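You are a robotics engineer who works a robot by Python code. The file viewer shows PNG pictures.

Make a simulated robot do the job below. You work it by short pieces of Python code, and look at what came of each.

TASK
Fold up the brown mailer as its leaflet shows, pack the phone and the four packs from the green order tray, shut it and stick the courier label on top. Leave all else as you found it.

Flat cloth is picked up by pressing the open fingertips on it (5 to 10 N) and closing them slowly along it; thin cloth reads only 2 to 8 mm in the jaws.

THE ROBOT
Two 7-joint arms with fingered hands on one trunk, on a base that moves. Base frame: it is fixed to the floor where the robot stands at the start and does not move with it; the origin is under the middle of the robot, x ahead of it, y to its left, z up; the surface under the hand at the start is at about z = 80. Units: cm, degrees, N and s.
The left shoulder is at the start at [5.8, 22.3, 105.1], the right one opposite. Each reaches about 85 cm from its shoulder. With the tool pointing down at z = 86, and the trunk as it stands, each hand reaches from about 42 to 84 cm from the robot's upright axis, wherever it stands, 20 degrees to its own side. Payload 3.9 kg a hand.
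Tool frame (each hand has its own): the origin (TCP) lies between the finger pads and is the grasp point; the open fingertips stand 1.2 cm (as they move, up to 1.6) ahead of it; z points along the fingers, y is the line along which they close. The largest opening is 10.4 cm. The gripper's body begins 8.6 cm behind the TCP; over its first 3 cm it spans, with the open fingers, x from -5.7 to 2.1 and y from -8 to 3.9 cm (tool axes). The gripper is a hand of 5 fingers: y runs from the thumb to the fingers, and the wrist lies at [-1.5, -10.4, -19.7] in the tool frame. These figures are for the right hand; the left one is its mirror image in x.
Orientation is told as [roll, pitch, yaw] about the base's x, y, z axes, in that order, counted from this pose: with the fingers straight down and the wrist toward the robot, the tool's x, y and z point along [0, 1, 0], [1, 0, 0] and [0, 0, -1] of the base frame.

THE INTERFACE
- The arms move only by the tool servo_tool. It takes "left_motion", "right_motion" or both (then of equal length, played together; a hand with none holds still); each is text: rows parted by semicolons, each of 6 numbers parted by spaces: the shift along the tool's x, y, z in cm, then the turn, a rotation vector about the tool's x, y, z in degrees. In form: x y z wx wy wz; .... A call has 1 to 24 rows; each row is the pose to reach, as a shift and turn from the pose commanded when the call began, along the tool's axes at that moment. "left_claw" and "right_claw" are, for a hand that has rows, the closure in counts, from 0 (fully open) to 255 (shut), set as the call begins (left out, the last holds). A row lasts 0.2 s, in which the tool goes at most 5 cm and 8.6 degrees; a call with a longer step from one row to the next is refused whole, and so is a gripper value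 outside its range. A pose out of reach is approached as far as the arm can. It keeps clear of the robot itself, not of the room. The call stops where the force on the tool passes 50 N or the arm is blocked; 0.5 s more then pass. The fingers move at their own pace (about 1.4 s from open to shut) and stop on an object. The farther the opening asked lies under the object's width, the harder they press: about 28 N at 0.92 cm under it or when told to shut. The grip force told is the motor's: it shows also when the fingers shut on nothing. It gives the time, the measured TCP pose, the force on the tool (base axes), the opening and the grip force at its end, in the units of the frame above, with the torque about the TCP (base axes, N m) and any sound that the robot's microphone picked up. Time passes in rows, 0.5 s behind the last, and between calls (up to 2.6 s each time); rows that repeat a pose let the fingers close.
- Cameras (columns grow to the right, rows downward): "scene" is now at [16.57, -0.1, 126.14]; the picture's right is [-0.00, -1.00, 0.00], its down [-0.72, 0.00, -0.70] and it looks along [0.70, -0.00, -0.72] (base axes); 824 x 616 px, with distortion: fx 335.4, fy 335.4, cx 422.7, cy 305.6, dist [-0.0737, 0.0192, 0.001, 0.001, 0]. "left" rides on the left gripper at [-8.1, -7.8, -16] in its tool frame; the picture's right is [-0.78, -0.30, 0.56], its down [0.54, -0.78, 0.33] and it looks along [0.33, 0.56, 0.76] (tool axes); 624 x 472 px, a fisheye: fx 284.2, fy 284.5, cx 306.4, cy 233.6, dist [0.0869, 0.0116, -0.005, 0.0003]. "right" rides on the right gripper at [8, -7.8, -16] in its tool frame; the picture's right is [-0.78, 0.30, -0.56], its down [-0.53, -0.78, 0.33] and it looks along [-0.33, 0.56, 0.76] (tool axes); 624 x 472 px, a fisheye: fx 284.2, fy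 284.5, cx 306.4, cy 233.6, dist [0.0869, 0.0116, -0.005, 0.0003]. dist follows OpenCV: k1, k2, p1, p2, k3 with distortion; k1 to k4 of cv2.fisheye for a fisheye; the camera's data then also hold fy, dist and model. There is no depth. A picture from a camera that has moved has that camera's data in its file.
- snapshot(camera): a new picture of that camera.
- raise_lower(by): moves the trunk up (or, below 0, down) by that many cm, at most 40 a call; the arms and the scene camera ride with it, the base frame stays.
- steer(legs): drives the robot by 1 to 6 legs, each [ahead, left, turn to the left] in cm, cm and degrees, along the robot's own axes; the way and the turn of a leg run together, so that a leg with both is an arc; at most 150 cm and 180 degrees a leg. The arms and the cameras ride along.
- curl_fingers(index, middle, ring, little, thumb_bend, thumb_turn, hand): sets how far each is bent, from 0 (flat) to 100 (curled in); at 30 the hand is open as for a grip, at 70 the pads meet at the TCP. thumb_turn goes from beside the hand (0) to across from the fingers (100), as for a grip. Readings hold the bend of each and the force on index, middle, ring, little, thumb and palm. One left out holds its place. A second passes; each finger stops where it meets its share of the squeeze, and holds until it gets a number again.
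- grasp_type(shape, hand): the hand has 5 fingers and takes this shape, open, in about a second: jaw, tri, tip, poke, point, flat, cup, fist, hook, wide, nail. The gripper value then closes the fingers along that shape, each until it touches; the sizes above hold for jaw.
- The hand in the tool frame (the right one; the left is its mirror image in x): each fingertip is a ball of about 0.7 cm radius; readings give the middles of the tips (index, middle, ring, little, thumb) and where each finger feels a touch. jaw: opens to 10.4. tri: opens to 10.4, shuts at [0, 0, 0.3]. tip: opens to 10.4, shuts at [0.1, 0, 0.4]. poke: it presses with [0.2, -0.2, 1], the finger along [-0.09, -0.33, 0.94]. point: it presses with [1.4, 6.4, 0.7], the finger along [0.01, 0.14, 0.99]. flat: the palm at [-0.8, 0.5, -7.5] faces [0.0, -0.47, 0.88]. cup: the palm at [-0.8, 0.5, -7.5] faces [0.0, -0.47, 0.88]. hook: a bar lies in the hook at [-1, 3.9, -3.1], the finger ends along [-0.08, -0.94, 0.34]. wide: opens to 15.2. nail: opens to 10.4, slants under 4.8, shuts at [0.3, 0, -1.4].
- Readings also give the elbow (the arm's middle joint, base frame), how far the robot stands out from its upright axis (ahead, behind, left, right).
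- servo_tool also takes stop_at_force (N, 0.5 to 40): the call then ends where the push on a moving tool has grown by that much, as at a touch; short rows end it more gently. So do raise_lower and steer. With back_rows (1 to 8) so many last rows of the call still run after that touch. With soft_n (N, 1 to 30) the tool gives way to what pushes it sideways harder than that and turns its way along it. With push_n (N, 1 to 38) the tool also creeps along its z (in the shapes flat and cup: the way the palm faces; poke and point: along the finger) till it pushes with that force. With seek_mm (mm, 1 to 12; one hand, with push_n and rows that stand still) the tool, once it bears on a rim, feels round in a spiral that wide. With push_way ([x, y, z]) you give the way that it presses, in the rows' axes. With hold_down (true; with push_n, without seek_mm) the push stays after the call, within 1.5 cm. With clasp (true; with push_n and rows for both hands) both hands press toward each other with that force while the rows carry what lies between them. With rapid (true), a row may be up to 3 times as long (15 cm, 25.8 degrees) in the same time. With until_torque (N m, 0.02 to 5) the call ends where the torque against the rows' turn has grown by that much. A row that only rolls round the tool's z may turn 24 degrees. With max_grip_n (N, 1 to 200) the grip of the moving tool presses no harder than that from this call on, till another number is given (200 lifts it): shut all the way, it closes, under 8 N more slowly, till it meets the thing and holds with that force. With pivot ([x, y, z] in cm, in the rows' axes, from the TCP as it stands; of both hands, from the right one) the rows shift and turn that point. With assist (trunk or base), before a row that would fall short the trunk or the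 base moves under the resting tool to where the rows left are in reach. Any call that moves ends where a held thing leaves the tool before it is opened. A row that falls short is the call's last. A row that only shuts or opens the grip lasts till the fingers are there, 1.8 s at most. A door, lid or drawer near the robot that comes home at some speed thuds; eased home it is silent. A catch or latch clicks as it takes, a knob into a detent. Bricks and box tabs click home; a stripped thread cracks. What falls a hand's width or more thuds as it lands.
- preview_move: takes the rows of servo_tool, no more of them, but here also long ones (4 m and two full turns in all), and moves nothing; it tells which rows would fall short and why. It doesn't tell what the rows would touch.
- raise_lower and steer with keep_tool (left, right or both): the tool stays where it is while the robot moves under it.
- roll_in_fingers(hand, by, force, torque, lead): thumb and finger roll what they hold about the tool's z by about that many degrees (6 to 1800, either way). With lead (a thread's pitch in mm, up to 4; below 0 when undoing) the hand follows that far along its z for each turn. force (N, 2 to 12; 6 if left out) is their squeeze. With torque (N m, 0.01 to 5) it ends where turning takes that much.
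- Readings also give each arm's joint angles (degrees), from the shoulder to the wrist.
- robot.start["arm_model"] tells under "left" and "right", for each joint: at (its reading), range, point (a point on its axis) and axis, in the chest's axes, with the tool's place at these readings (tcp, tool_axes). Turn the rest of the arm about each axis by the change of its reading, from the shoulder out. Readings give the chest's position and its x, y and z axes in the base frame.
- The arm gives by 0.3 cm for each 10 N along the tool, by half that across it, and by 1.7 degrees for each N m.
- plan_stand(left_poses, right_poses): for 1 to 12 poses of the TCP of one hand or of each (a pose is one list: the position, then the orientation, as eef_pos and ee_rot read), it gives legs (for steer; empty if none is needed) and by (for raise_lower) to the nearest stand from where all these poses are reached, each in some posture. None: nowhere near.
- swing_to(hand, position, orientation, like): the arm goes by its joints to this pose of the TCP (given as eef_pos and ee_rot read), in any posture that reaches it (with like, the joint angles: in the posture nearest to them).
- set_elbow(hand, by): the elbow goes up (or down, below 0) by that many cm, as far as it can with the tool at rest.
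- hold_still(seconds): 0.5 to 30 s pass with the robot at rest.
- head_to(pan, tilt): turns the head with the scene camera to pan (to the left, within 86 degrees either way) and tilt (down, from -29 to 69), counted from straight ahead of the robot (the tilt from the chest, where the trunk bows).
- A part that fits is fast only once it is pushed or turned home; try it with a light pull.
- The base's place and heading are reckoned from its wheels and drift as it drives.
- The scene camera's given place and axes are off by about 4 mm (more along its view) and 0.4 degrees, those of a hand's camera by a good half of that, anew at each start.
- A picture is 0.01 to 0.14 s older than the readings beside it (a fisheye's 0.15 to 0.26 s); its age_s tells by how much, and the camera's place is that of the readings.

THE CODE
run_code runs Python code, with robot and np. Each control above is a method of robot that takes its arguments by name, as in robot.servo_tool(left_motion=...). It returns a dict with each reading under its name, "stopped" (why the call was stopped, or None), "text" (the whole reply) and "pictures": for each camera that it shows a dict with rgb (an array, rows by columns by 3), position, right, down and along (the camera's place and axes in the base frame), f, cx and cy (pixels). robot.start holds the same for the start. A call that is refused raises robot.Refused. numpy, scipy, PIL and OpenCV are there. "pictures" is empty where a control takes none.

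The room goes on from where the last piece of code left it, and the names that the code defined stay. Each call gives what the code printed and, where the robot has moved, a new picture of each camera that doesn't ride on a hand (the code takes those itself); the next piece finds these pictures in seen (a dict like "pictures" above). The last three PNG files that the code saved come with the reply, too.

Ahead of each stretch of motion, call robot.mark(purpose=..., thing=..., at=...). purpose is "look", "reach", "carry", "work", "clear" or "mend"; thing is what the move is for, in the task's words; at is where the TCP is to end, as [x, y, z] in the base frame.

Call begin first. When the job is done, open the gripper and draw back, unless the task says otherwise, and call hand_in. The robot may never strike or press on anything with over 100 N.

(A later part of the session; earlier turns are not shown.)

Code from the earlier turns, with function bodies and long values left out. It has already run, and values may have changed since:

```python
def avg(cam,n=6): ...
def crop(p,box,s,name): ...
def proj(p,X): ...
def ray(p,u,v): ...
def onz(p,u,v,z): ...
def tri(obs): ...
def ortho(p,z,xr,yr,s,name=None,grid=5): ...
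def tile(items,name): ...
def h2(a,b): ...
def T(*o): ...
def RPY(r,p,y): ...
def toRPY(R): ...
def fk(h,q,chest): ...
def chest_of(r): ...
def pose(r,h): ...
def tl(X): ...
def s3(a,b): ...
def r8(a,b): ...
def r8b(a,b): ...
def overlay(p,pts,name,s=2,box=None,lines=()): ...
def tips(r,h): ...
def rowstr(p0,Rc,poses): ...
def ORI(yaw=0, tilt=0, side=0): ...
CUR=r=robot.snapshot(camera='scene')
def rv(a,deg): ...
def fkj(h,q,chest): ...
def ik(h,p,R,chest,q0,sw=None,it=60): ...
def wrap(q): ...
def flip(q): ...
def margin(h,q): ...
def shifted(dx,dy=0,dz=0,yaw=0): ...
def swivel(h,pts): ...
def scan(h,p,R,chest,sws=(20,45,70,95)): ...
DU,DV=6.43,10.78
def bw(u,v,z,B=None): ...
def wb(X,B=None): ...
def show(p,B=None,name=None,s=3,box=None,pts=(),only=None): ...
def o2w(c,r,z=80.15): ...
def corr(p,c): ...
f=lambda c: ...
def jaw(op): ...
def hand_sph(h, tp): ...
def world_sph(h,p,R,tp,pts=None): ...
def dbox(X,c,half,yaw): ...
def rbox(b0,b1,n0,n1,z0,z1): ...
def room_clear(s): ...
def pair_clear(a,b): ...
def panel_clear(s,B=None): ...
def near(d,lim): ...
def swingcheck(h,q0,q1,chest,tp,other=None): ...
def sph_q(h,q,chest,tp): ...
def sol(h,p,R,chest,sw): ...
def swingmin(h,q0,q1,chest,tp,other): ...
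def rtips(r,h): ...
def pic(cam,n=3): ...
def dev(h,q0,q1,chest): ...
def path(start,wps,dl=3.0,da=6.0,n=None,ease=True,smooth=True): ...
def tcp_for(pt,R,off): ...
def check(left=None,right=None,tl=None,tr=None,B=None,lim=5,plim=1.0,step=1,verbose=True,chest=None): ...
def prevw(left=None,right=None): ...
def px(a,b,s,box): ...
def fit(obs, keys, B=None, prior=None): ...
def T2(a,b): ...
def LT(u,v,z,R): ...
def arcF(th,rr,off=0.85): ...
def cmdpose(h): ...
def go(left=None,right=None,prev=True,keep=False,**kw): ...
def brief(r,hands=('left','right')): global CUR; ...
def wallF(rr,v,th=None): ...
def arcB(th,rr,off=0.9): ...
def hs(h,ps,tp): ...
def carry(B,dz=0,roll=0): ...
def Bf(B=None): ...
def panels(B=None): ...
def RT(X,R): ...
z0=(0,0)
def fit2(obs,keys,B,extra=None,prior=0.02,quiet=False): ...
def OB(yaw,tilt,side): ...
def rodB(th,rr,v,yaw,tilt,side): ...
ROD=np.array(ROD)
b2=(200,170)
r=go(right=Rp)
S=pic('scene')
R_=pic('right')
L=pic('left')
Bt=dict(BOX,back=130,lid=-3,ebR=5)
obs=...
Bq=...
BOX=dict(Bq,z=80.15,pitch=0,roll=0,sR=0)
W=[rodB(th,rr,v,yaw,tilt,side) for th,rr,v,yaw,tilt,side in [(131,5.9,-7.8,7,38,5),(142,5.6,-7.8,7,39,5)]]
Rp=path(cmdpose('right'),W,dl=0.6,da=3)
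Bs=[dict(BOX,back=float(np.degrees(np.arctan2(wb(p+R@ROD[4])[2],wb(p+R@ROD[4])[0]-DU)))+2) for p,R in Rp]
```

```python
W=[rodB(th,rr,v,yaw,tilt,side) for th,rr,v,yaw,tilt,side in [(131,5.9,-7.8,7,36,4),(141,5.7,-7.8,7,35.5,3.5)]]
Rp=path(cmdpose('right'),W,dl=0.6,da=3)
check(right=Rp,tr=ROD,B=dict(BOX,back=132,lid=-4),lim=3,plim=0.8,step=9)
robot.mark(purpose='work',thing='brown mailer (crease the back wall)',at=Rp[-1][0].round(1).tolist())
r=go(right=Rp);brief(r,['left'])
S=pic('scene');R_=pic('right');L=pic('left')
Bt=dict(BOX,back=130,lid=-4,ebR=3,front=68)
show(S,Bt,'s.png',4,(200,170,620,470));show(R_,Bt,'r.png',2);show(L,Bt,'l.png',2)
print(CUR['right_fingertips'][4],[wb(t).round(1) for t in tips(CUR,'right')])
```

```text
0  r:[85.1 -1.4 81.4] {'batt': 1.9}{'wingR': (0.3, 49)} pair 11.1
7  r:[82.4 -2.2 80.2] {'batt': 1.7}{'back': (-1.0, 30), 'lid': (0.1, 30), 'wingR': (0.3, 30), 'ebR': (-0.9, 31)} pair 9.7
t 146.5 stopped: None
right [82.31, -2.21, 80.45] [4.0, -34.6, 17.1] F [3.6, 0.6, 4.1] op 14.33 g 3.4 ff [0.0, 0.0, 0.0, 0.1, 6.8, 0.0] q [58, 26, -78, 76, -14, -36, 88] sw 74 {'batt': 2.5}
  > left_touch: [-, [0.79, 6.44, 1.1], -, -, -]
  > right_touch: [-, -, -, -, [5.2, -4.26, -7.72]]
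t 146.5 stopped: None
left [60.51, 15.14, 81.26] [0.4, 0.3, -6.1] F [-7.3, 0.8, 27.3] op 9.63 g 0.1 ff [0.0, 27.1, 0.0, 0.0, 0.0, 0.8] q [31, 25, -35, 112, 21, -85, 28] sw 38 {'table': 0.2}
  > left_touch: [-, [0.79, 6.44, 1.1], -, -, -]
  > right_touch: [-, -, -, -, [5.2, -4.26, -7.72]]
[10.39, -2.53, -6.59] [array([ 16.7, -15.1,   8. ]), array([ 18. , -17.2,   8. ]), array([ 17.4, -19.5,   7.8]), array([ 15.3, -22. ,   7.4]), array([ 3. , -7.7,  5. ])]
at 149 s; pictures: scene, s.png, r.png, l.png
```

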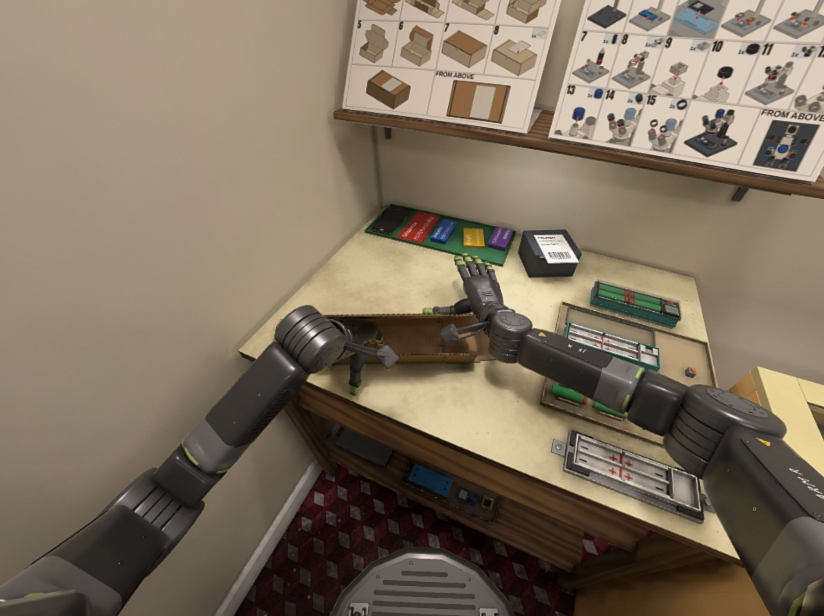

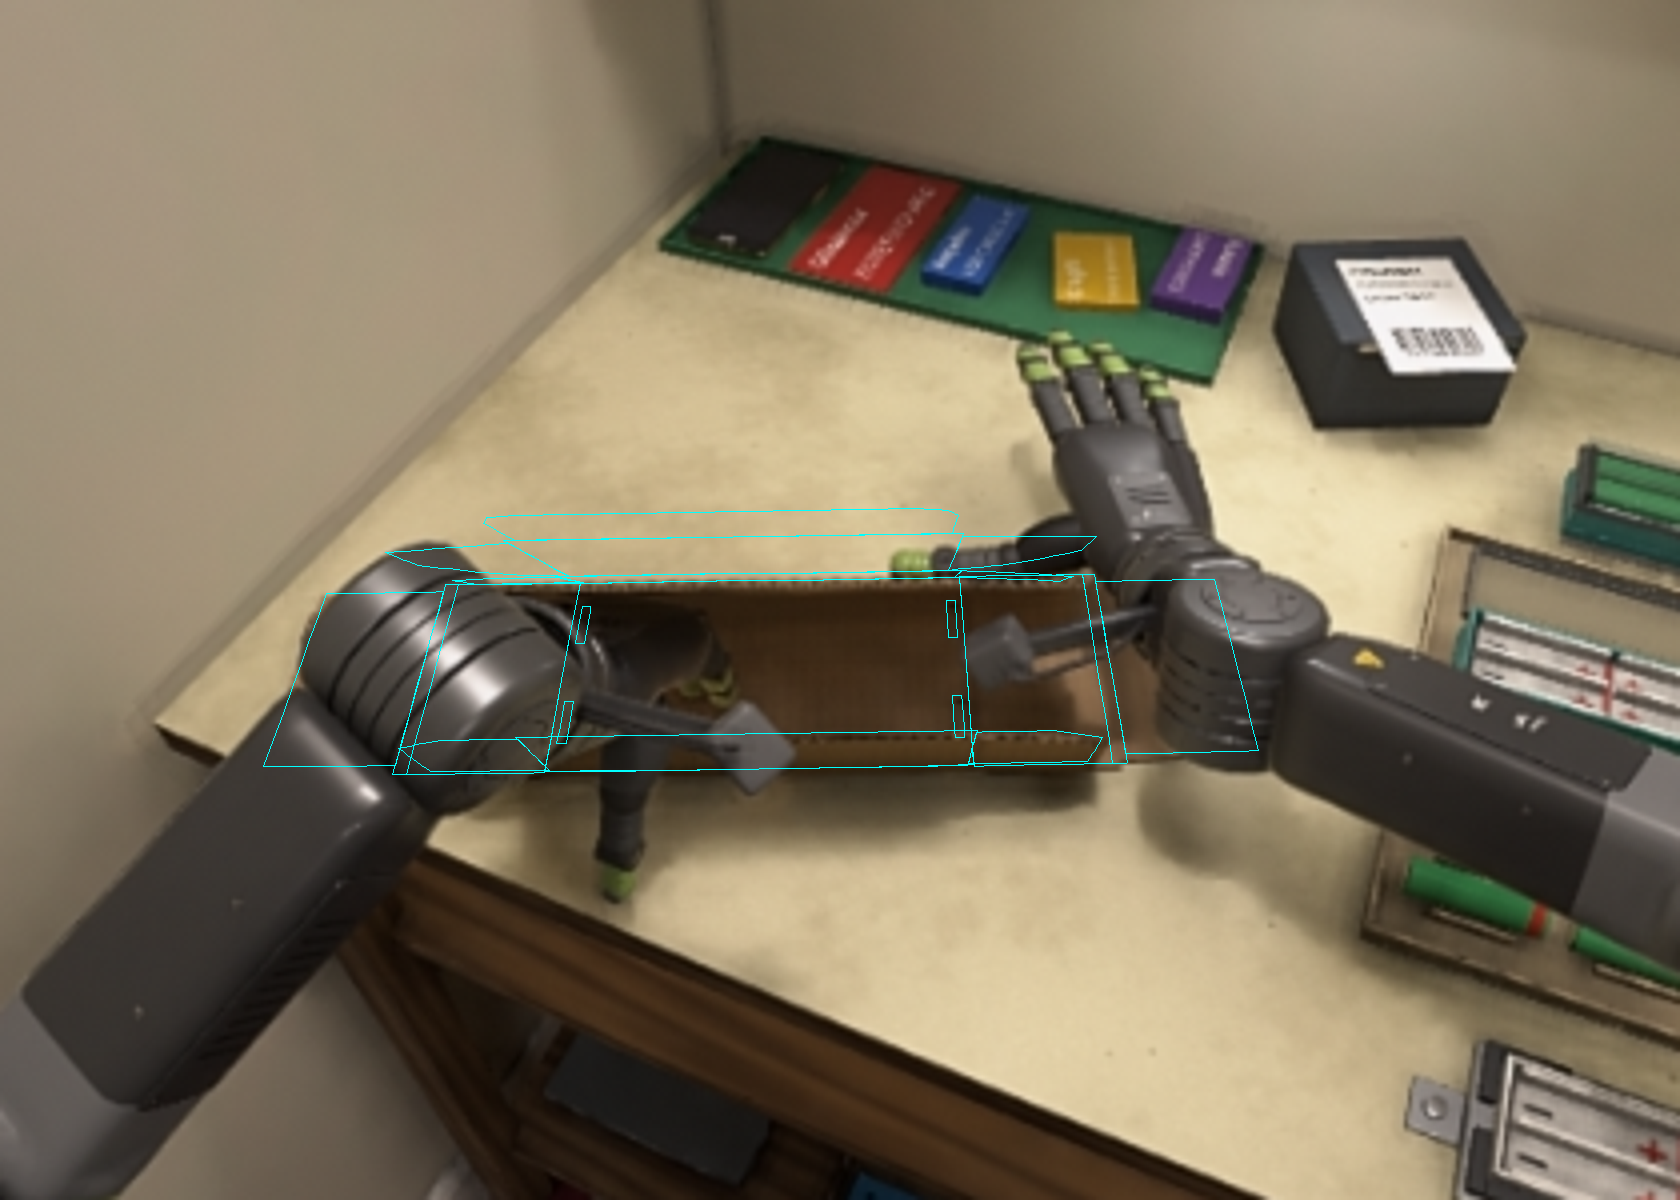

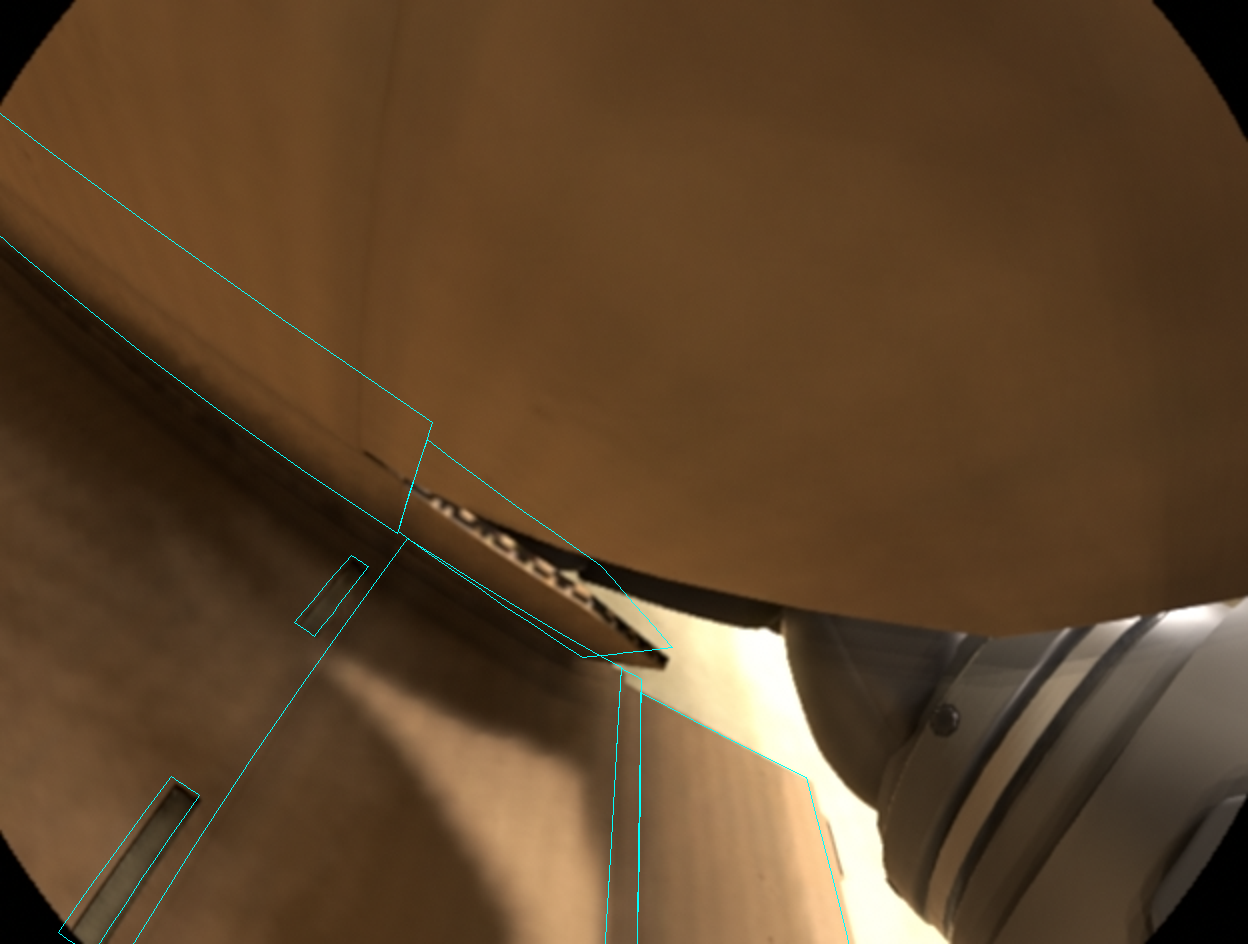

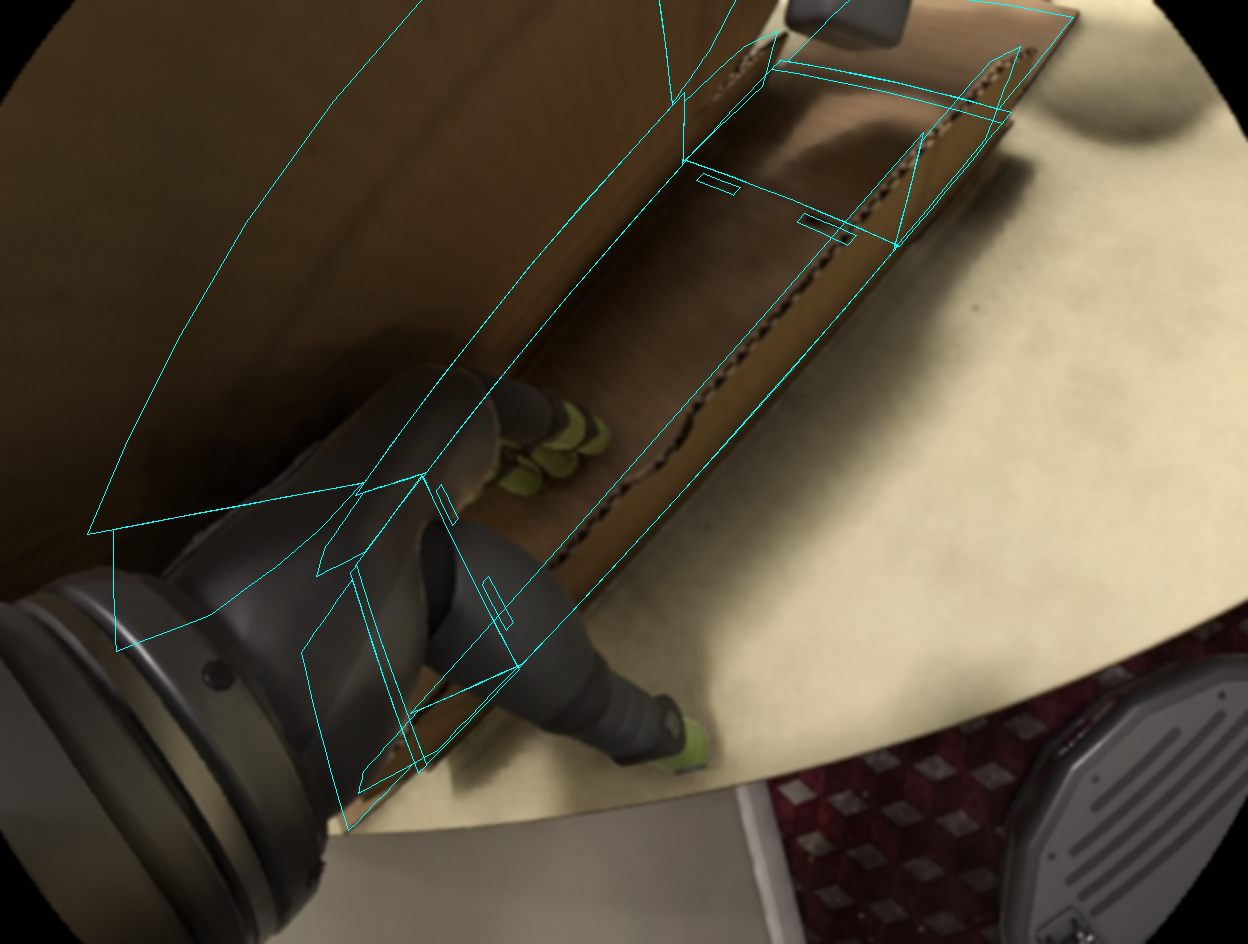

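```python
def earPt(s,fb,th,psi,r,h,off=0.85):
    t,p=np.radians(th),np.radians(psi);w=np.array([np.cos(t),0,np.sin(t)]);n=np.array([-np.sin(t),0,np.cos(t)]);V=np.array([0,s,0.])
    e=np.cos(p)*V+np.sin(p)*n;ni=-np.sin(p)*V+np.cos(p)*n
    X=np.array([DU,s*10.48,0.15])+h*w+r*e-off*ni
    if fb=='f': X[0]*=-1
    return X
def rodP(X,yaw,tilt,side): return RT(bw(*X),OB(yaw,tilt,side))
BOX.update(front=68,lid=-2,back=72,ebR=5)
W=[rodB(115,5.6,-9.0,5,30,3),rodB(92,4.8,-11.5,2,25,2)];Bw=[dict(BOX,back=115),dict(BOX,back=90)]
for th,psi,r_,h,yaw,tilt,side in [(84,15,4.2,3.6,0,22,1),(82,45,4.3,3.2,-2,22,1),(76,80,4.3,3.0,-5,22,1),(70,110,4.3,3.0,-8,22,1),(63,138,4.3,3.0,-10,22,1)]:
    W.append(rodP(earPt(-1,'b',th,psi,r_,h),yaw,tilt,side));Bw.append(dict(BOX,back=th,ebR=psi))
check(right=W,tr=ROD,B=Bw,lim=3,plim=0.8)
print([wb(p+R@ROD[4]).round(1) for p,R in W])
Rp=path(cmdpose('right'),W,dl=1.2,da=3.5);print(len(Rp));prevw(right=Rp)
```

```text
0  r:[84.2 -3.5 80.9] {}{'back': (-0.1, 29), 'ebR': (-0.1, 30)} pair 11.6
1  r:[86.  -6.2 79.9] {}{'back': (0.4, 28), 'ebR': (-0.5, 31)} pair 13.9
2  r:[85.4 -9.9 78.6] {'printer': 2.8}{'ebR': (-0.1, 29)} pair 16.4
3  r:[82.9 -9.9 78.5] {'table': 2.9}{'ebR': (0.0, 28)} pair 15.1
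4  r:[80.8 -8.5 78.9] {}{'ebR': (-0.0, 28)} pair 12.5
5  r:[80.  -6.6 79.3] {}{'ebR': (-0.0, 28)} pair 9.9
6  r:[80.6 -4.6 79.3] {}{'ebR': (-0.0, 28)} pair 7.8
[array([ 4.9, -9. ,  5.6]), array([  7.2, -11.5,   4.9]), array([  6.5, -14.8,   3.8]), array([  4.5, -14.1,   3.7]), array([  3.2, -12.1,   4. ]), array([ 3.4, -9.8,  4.5]), array([ 4.7, -7.9,  4.4])]
20
every row is in reach
right fingertips at the last pose, as now bent (base frame): [[88.3, -3.3, 84.7], [89.5, -5.6, 84.6], [88.6, -7.7, 84.7], [86.2, -10.1, 84.9], [75.2, 5.5, 83.9]]
at 152 s; pictures: scene
```

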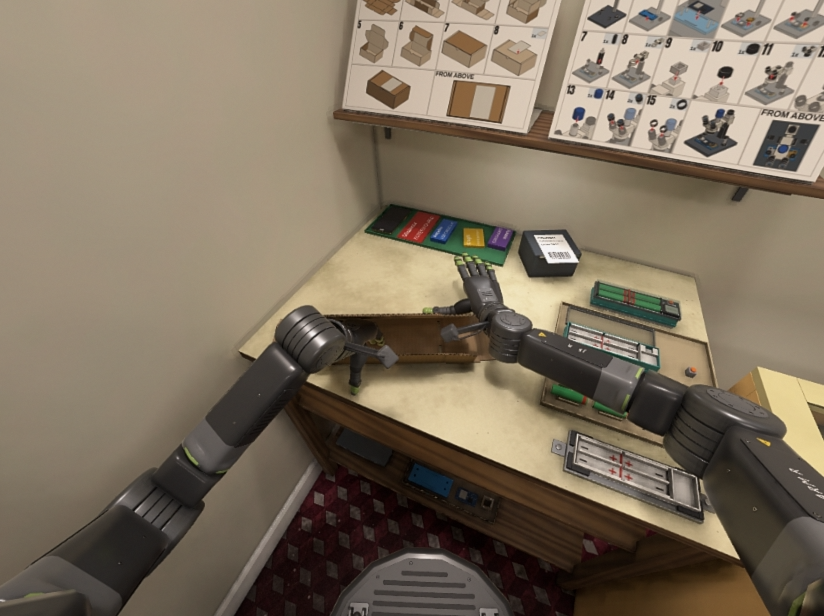

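```python
Rp=path(cmdpose('right'),W[:5],dl=1.2,da=3.5)
robot.mark(purpose='work',thing='brown mailer (fold the right back ear in)',at=W[-1][0].round(1).tolist())
r=go(right=Rp);brief(r,['left'])
S=pic('scene');R_=pic('right');L=pic('left')
Bt=dict(BOX,back=76,ebR=80)
show(S,Bt,'s.png',4,(200,170,620,470));show(R_,Bt,'r.png',2);show(L,Bt,'l.png',2)
print(CUR['right_fingertips'][4],[wb(t).round(1) for t in tips(CUR,'right')])
```

```text
t 156.3 stopped: None
right [80.74, -8.73, 78.67] [0.9, -21.9, 6.1] F [1.1, -2.0, 0.1] op 14.57 g 0.2 ff [0.0, 0.0, 0.0, 0.1, 1.2, 0.0] q [64, 31, -84, 82, 6, -52, 82] sw 81 {}
  > left_touch: [-, [0.77, 6.25, 1.12], -, -, -]
  > right_touch: [-, -, -, -, [11.3, -3.03, -6.97]]
t 156.3 stopped: None
left [60.69, 15.06, 81.49] [0.4, 0.3, -6.1] F [-2.1, 0.6, 27.8] op 9.62 g 0.1 ff [0.0, 26.8, 0.1, 0.1, 0.0, 0.0] q [31, 25, -35, 112, 21, -85, 28] sw 38 {'table': 0.4}
  > left_touch: [-, [0.77, 6.25, 1.12], -, -, -]
  > right_touch: [-, -, -, -, [11.3, -3.03, -6.97]]
[10.44, -2.87, -6.57] [array([ 15.7, -22.5,   4.5]), array([ 16.5, -24.8,   4.4]), array([ 15.3, -26.9,   4.5]), array([ 12.8, -28.9,   4.8]), array([  3.2, -12.2,   3.8])]
at 159 s; pictures: scene, s.png, r.png, l.png
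```

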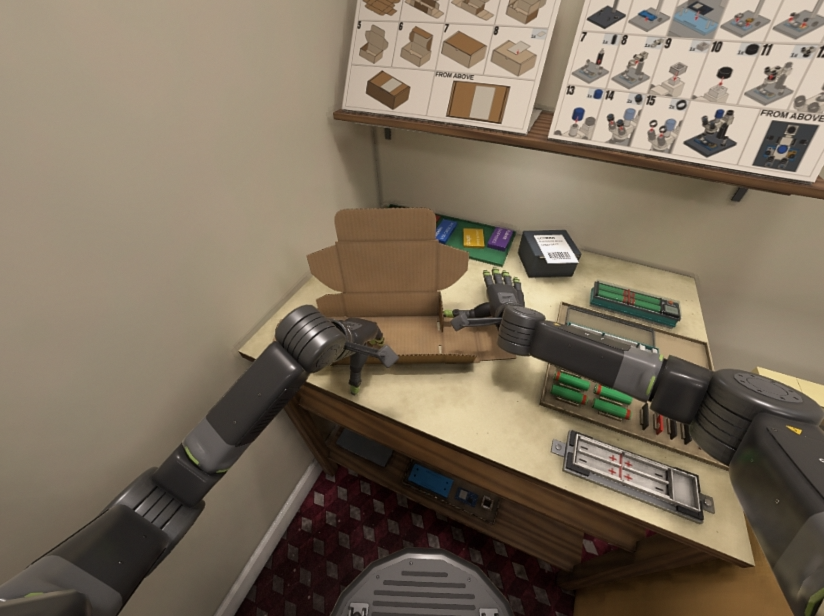

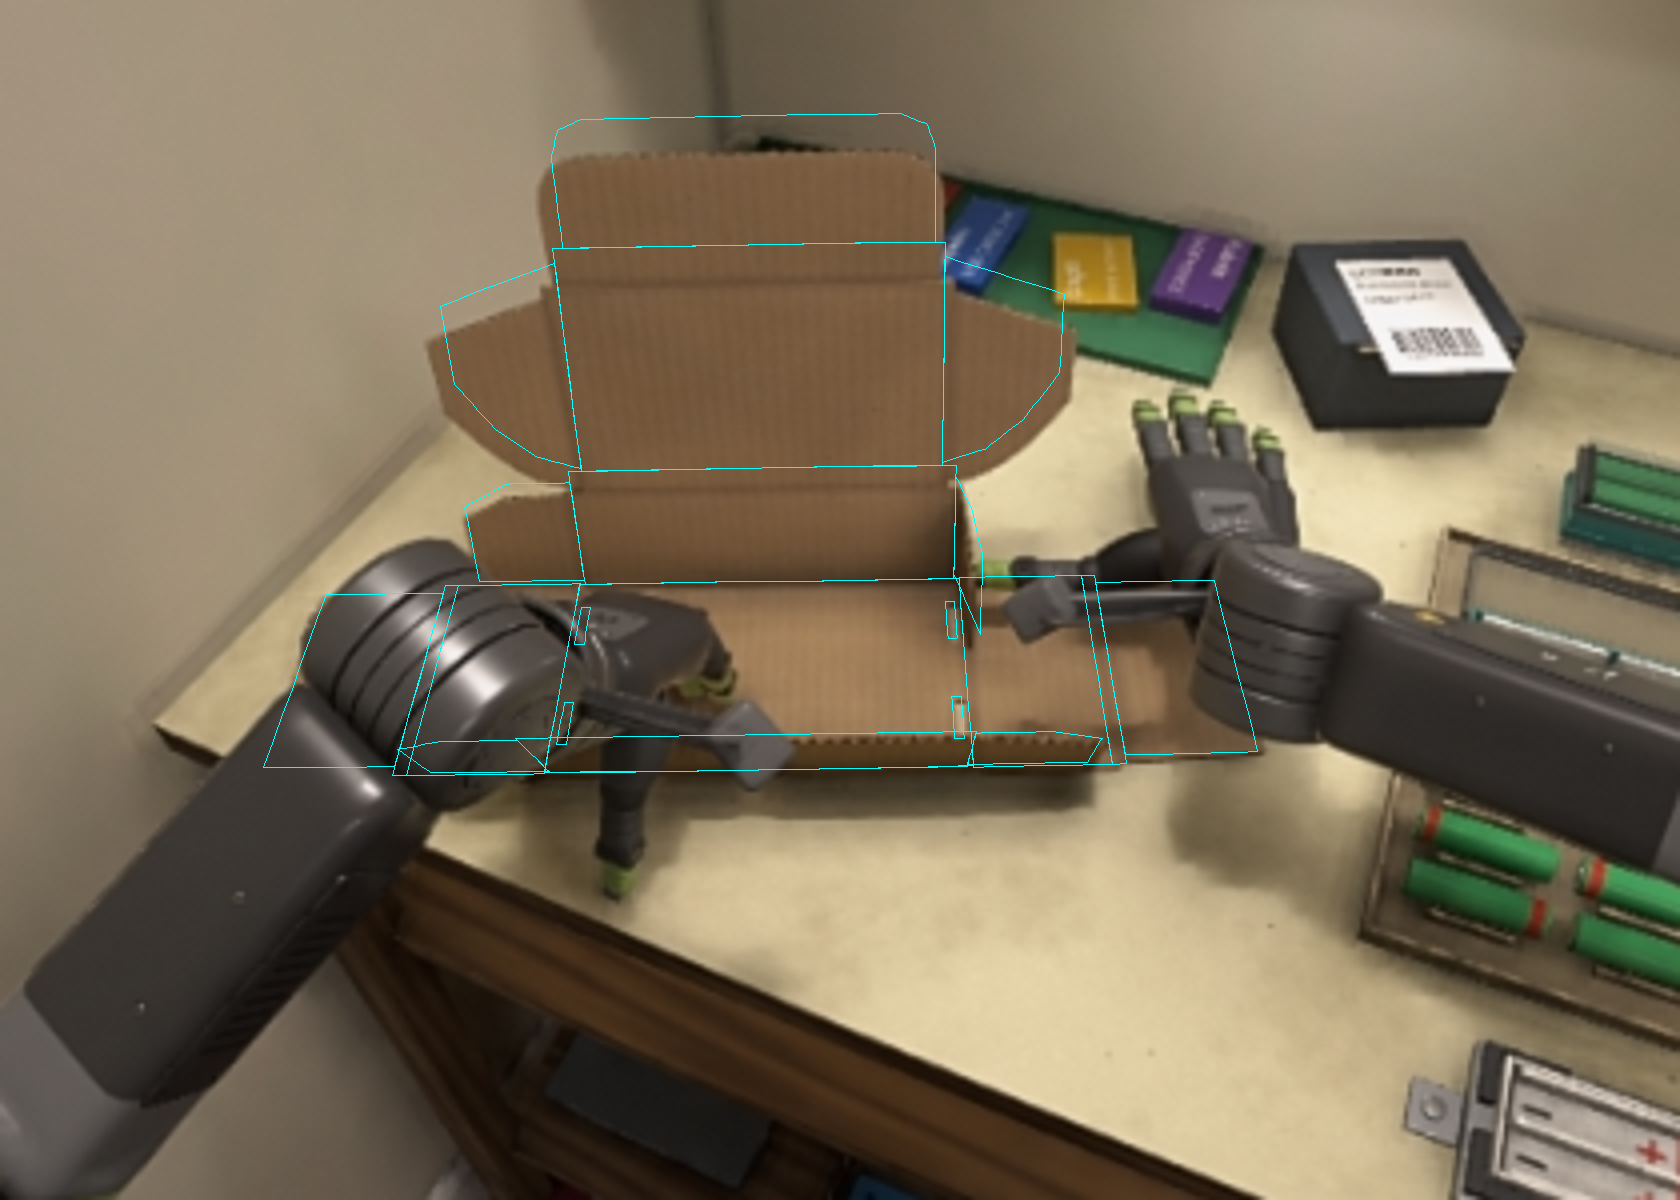

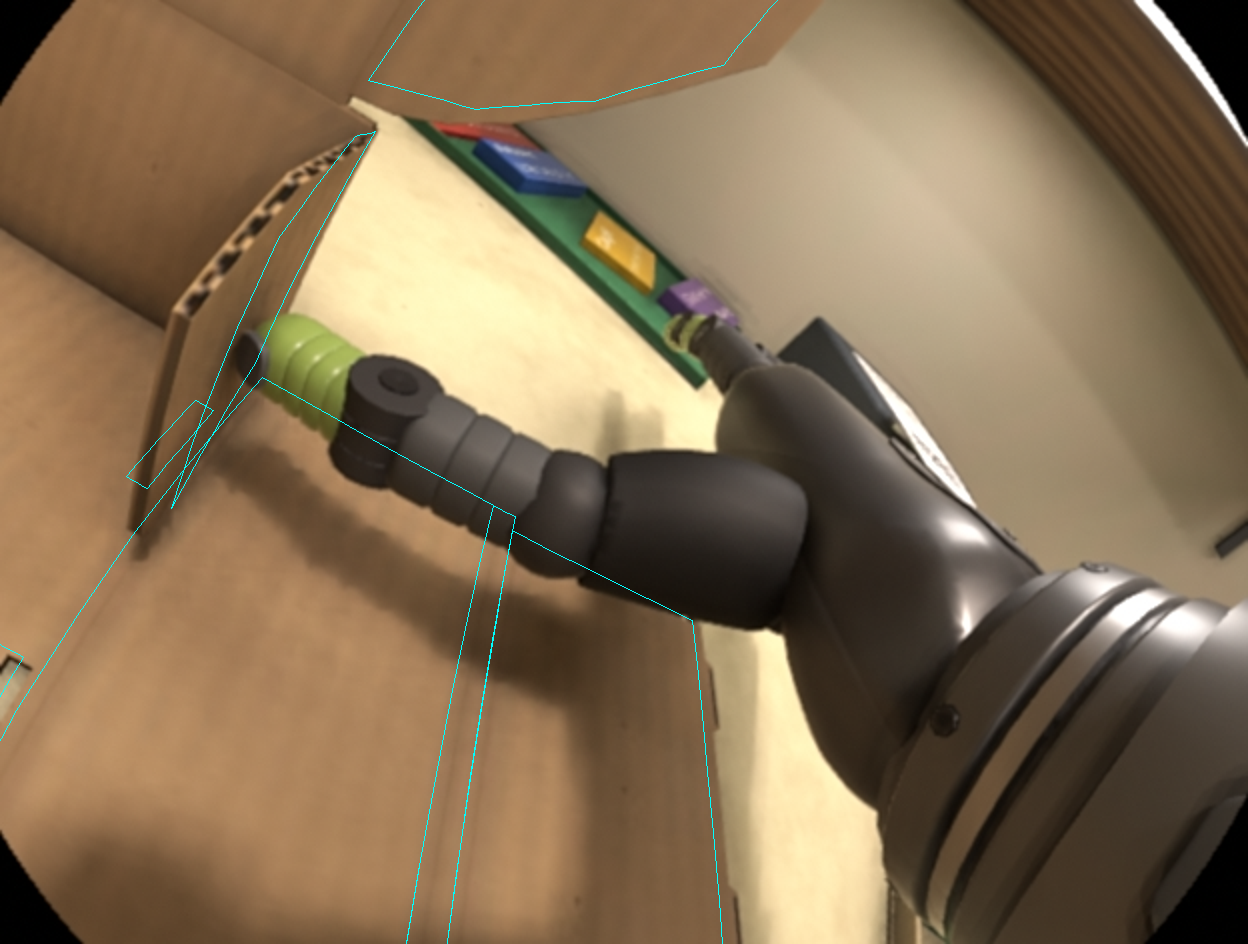

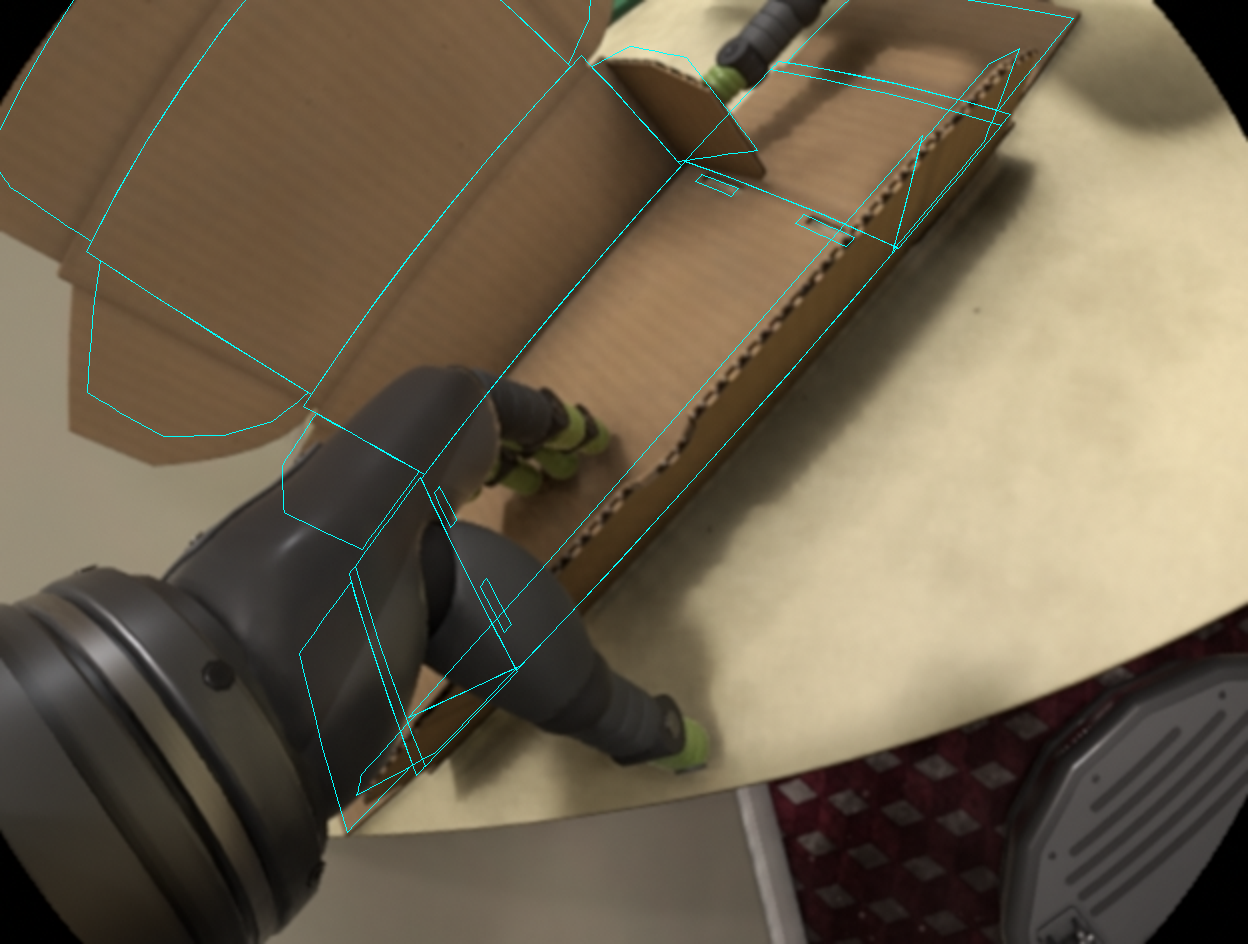

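```python
obs=[(S,px(427,345,4,b2),'wingL',4),(S,px(444,399,4,b2),'wingL',3),(S,px(1262,753,4,b2),'iR',3),(S,px(1076,330,4,b2),'wingR',4),(S,px(953,277,4,b2),'lid',3),(S,px(541,287,4,b2),'lid',2),(S,px(958,719,4,b2),'slotR-1',[0,1,2,3]),(S,px(1103,742,4,b2),'efR',2),
 (R_,px(767,64,2,z0),'wingR',3),(R_,px(180,314,2,z0),'ebR',2),(R_,px(9,656,2,z0),'slotR-1',0),(L,px(70,431,2,z0),'wingL',4),(L,px(1037,52,2,z0),'efR',2),(L,px(345,835,2,z0),'iL',3),(L,px(1081,14,2,z0),'iR',3)]
BOX=fit2(obs,['x','y','yaw','back','lid','ebR','front','efR'],dict(BOX,back=86,ebR=88))
W=[];Bw=[]
for th,psi,r_,h,yaw,tilt,side in [(82,112,4.3,3.0,-8,22,1),(75,140,4.3,3.0,-10,22,1)]:
    W.append(rodP(earPt(-1,'b',th,psi,r_,h,1.05),yaw,tilt,side));Bw.append(dict(BOX,back=th,ebR=psi))
W1=list(W)
for X,yaw in [((2.3,-11.5,4.2),-7),((-2,-16.5,4.2),-3),((-7.5,-18.3,3.9),0),((-10,-16.3,3.4),0)]:
    W.append(rodP(X,yaw,22,1));Bw.append(dict(BOX,back=80,ebR=80))
W2=W[2:]
for th,psi,r_,h,yaw,tilt,side in [(70,3,4.3,3.4,0,22,1),(80,15,4.3,3.2,1,22,1),(82,45,4.3,3.2,2,22,1),(78,80,4.3,3.0,3,22,1),(73,112,4.3,3.0,4,22,1),(66,140,4.3,3.0,5,22,1)]:
    W.append(rodP(earPt(-1,'f',th,psi,r_,h,0.95),yaw,tilt,side));Bw.append(dict(BOX,back=80,ebR=80,front=th,efR=psi))
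W3=W[6:]
check(right=W,tr=ROD,B=Bw,lim=3,plim=0.8)
print([wb(p+R@ROD[4]).round(1) for p,R in W])
```

```text
{'x': 68.91, 'y': 12.14, 'yaw': 11.13, 'back': 86.05, 'lid': 1.27, 'ebR': 86.69, 'front': 82.96, 'efR': -18.01} res [[-0.2, -1.1], [0.4, 3.0], [0.3, -0.2], [0.5, -1.1], [0.5, 0.5], [-0.1, 0.0], [1.3, -0.2], [0.2, 1.3], [0.7, -2.9], [0.0, -0.1], [-0.7, -0.1], [-3.7, -2.7], [0.2, -1.1], [3.0, -0.5], [-2.2, 0.9]]
0  r:[79.1 -7.  78.6] {'table': 3.0}{'ebR': (0.2, 28)} pair 9.9
1  r:[79.6 -5.  78.8] {}{'ebR': (0.2, 28)} pair 7.7
2  r:[79.4 -8.6 79. ] {}{'ebR': (-0.7, 28)} pair 11.8
3  r:[ 76.9 -13.9  79. ] {'batt': 2.8}{} pair 14.6
4  r:[ 72.3 -16.3  78.7] {'cab': 2.4, 'batt': 1.6}{} pair 15.6
5  r:[ 69.5 -14.8  78.2] {'table': 2.7, 'cab': 2.0, 'batt': 1.3}{'efR': (0.4, 28)} pair 13.9
6  r:[ 70.9 -13.1  77.9] {'table': 2.3, 'cab': 2.3, 'batt': 1.4}{'efR': (0.1, 28)} pair 12.7
7  r:[ 72.5 -12.7  78.2] {'table': 2.6, 'cab': 2.8, 'batt': 1.8}{'efR': (0.1, 28)} pair 12.9
8  r:[ 74.7 -11.5  78.5] {'table': 2.9, 'batt': 3.0}{'efR': (0.1, 28)} pair 12.7
9  r:[75.9 -9.1 78.8] {}{'efR': (0.1, 28)} pair 11.5
10  r:[75.5 -6.6 79.1] {}{'efR': (0.1, 28)} pair 9.5
11  r:[74.  -4.8 79.1] {}{'efR': (0.1, 28)} pair 7.6
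[array([ 2.5, -9.8,  3.7]), array([ 3.8, -7.9,  4. ]), array([  2.3, -11.5,   4.2]), array([ -2. , -16.5,   4.2]), array([ -7.5, -18.3,   3.9]), array([-10. , -16.3,   3.4]), array([ -8.3, -14.8,   3.1]), array([ -6.8, -14.9,   3.3]), array([ -4.5, -14.2,   3.6]), array([ -3.1, -12.2,   3.9]), array([-3.2, -9.8,  4.3]), array([-4.5, -7.8,  4.3])]
at 159 s; pictures: none, as the robot has not moved
```

```python
BOX.update(front=64,efR=0)
W2=[rodP(X,yaw,tilt,sd) for X,yaw,tilt,sd in [((2.3,-11.8,4.2),-8,21,1),((-2,-16.5,4.2),-7,19,0),((-7.6,-18.2,3.9),-6,17,-1),((-10.3,-16.6,3.4),-5,17,-1),((-9.8,-14.9,3.1),-4,17,-1)]]
check(right=W2,tr=ROD,B=dict(BOX,back=80,ebR=80),lim=3,plim=0.8)
Ra=path(cmdpose('right'),W1,dl=1.0,da=3.5)
Rb=path(W1[-1],W2,dl=2.2,da=4)
print(len(Ra),len(Rb))
robot.mark(purpose='work',thing='brown mailer (fold the right ears in)',at=W2[-1][0].round(1).tolist())
r=go(right=Ra+[Ra[-1]]+Rb);brief(r,['left'])
S=pic('scene');R_=pic('right');L=pic('left')
Bt=dict(BOX,back=78,ebR=80)
show(S,Bt,'s.png',4,(200,170,620,470));show(R_,Bt,'r.png',2);show(L,Bt,'l.png',2)
print(CUR['right_fingertips'][4],[wb(t).round(1) for t in tips(CUR,'right')])
```

```text
0  r:[79.2 -9.  78.9] {}{'ebR': (-0.4, 28)} pair 12.0
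1  r:[ 75.9 -14.4  78.9] {}{} pair 13.8
2  r:[ 70.6 -17.2  78.6] {'table': 2.9, 'batt': 0.4}{} pair 14.1
3  r:[ 67.8 -16.1  78.1] {'table': 2.4, 'cab': 2.6, 'batt': 0.6}{} pair 12.8
4  r:[ 68.2 -14.2  77.8] {'table': 2.1, 'cab': 2.8, 'batt': 1.6}{} pair 11.5
6 12
t 164.1 stopped: None
right [68.07, -13.99, 77.83] [-1.0, -16.7, 6.8] F [0.6, 0.2, 0.6] op 14.67 g 0.0 ff [0.1, 0.0, 0.0, 0.0, 0.0, 0.0] q [57, 46, -85, 111, 4, -66, 85] sw 83 {'table': 2.1, 'batt': 1.7}
  > left_touch: [-, [0.76, 6.21, 1.17], -, -, -]
t 164.1 stopped: None
left [60.66, 15.02, 81.5] [0.4, 0.3, -6.1] F [-2.8, 1.4, 26.1] op 9.63 g 0.1 ff [0.0, 26.5, 0.0, 0.1, 0.0, 0.0] q [31, 25, -35, 112, 21, -85, 28] sw 38 {'table': 0.4}
  > left_touch: [-, [0.76, 6.21, 1.17], -, -, -]
[10.37, -3.05, -6.59] [array([  2.8, -24.9,   2.9]), array([  3.6, -27.2,   2.8]), array([  2.4, -29.3,   3. ]), array([ -0.1, -31.3,   3.6]), array([ -9.8, -14.7,   3.1])]
at 167 s; pictures: scene, s.png, r.png, l.png
```

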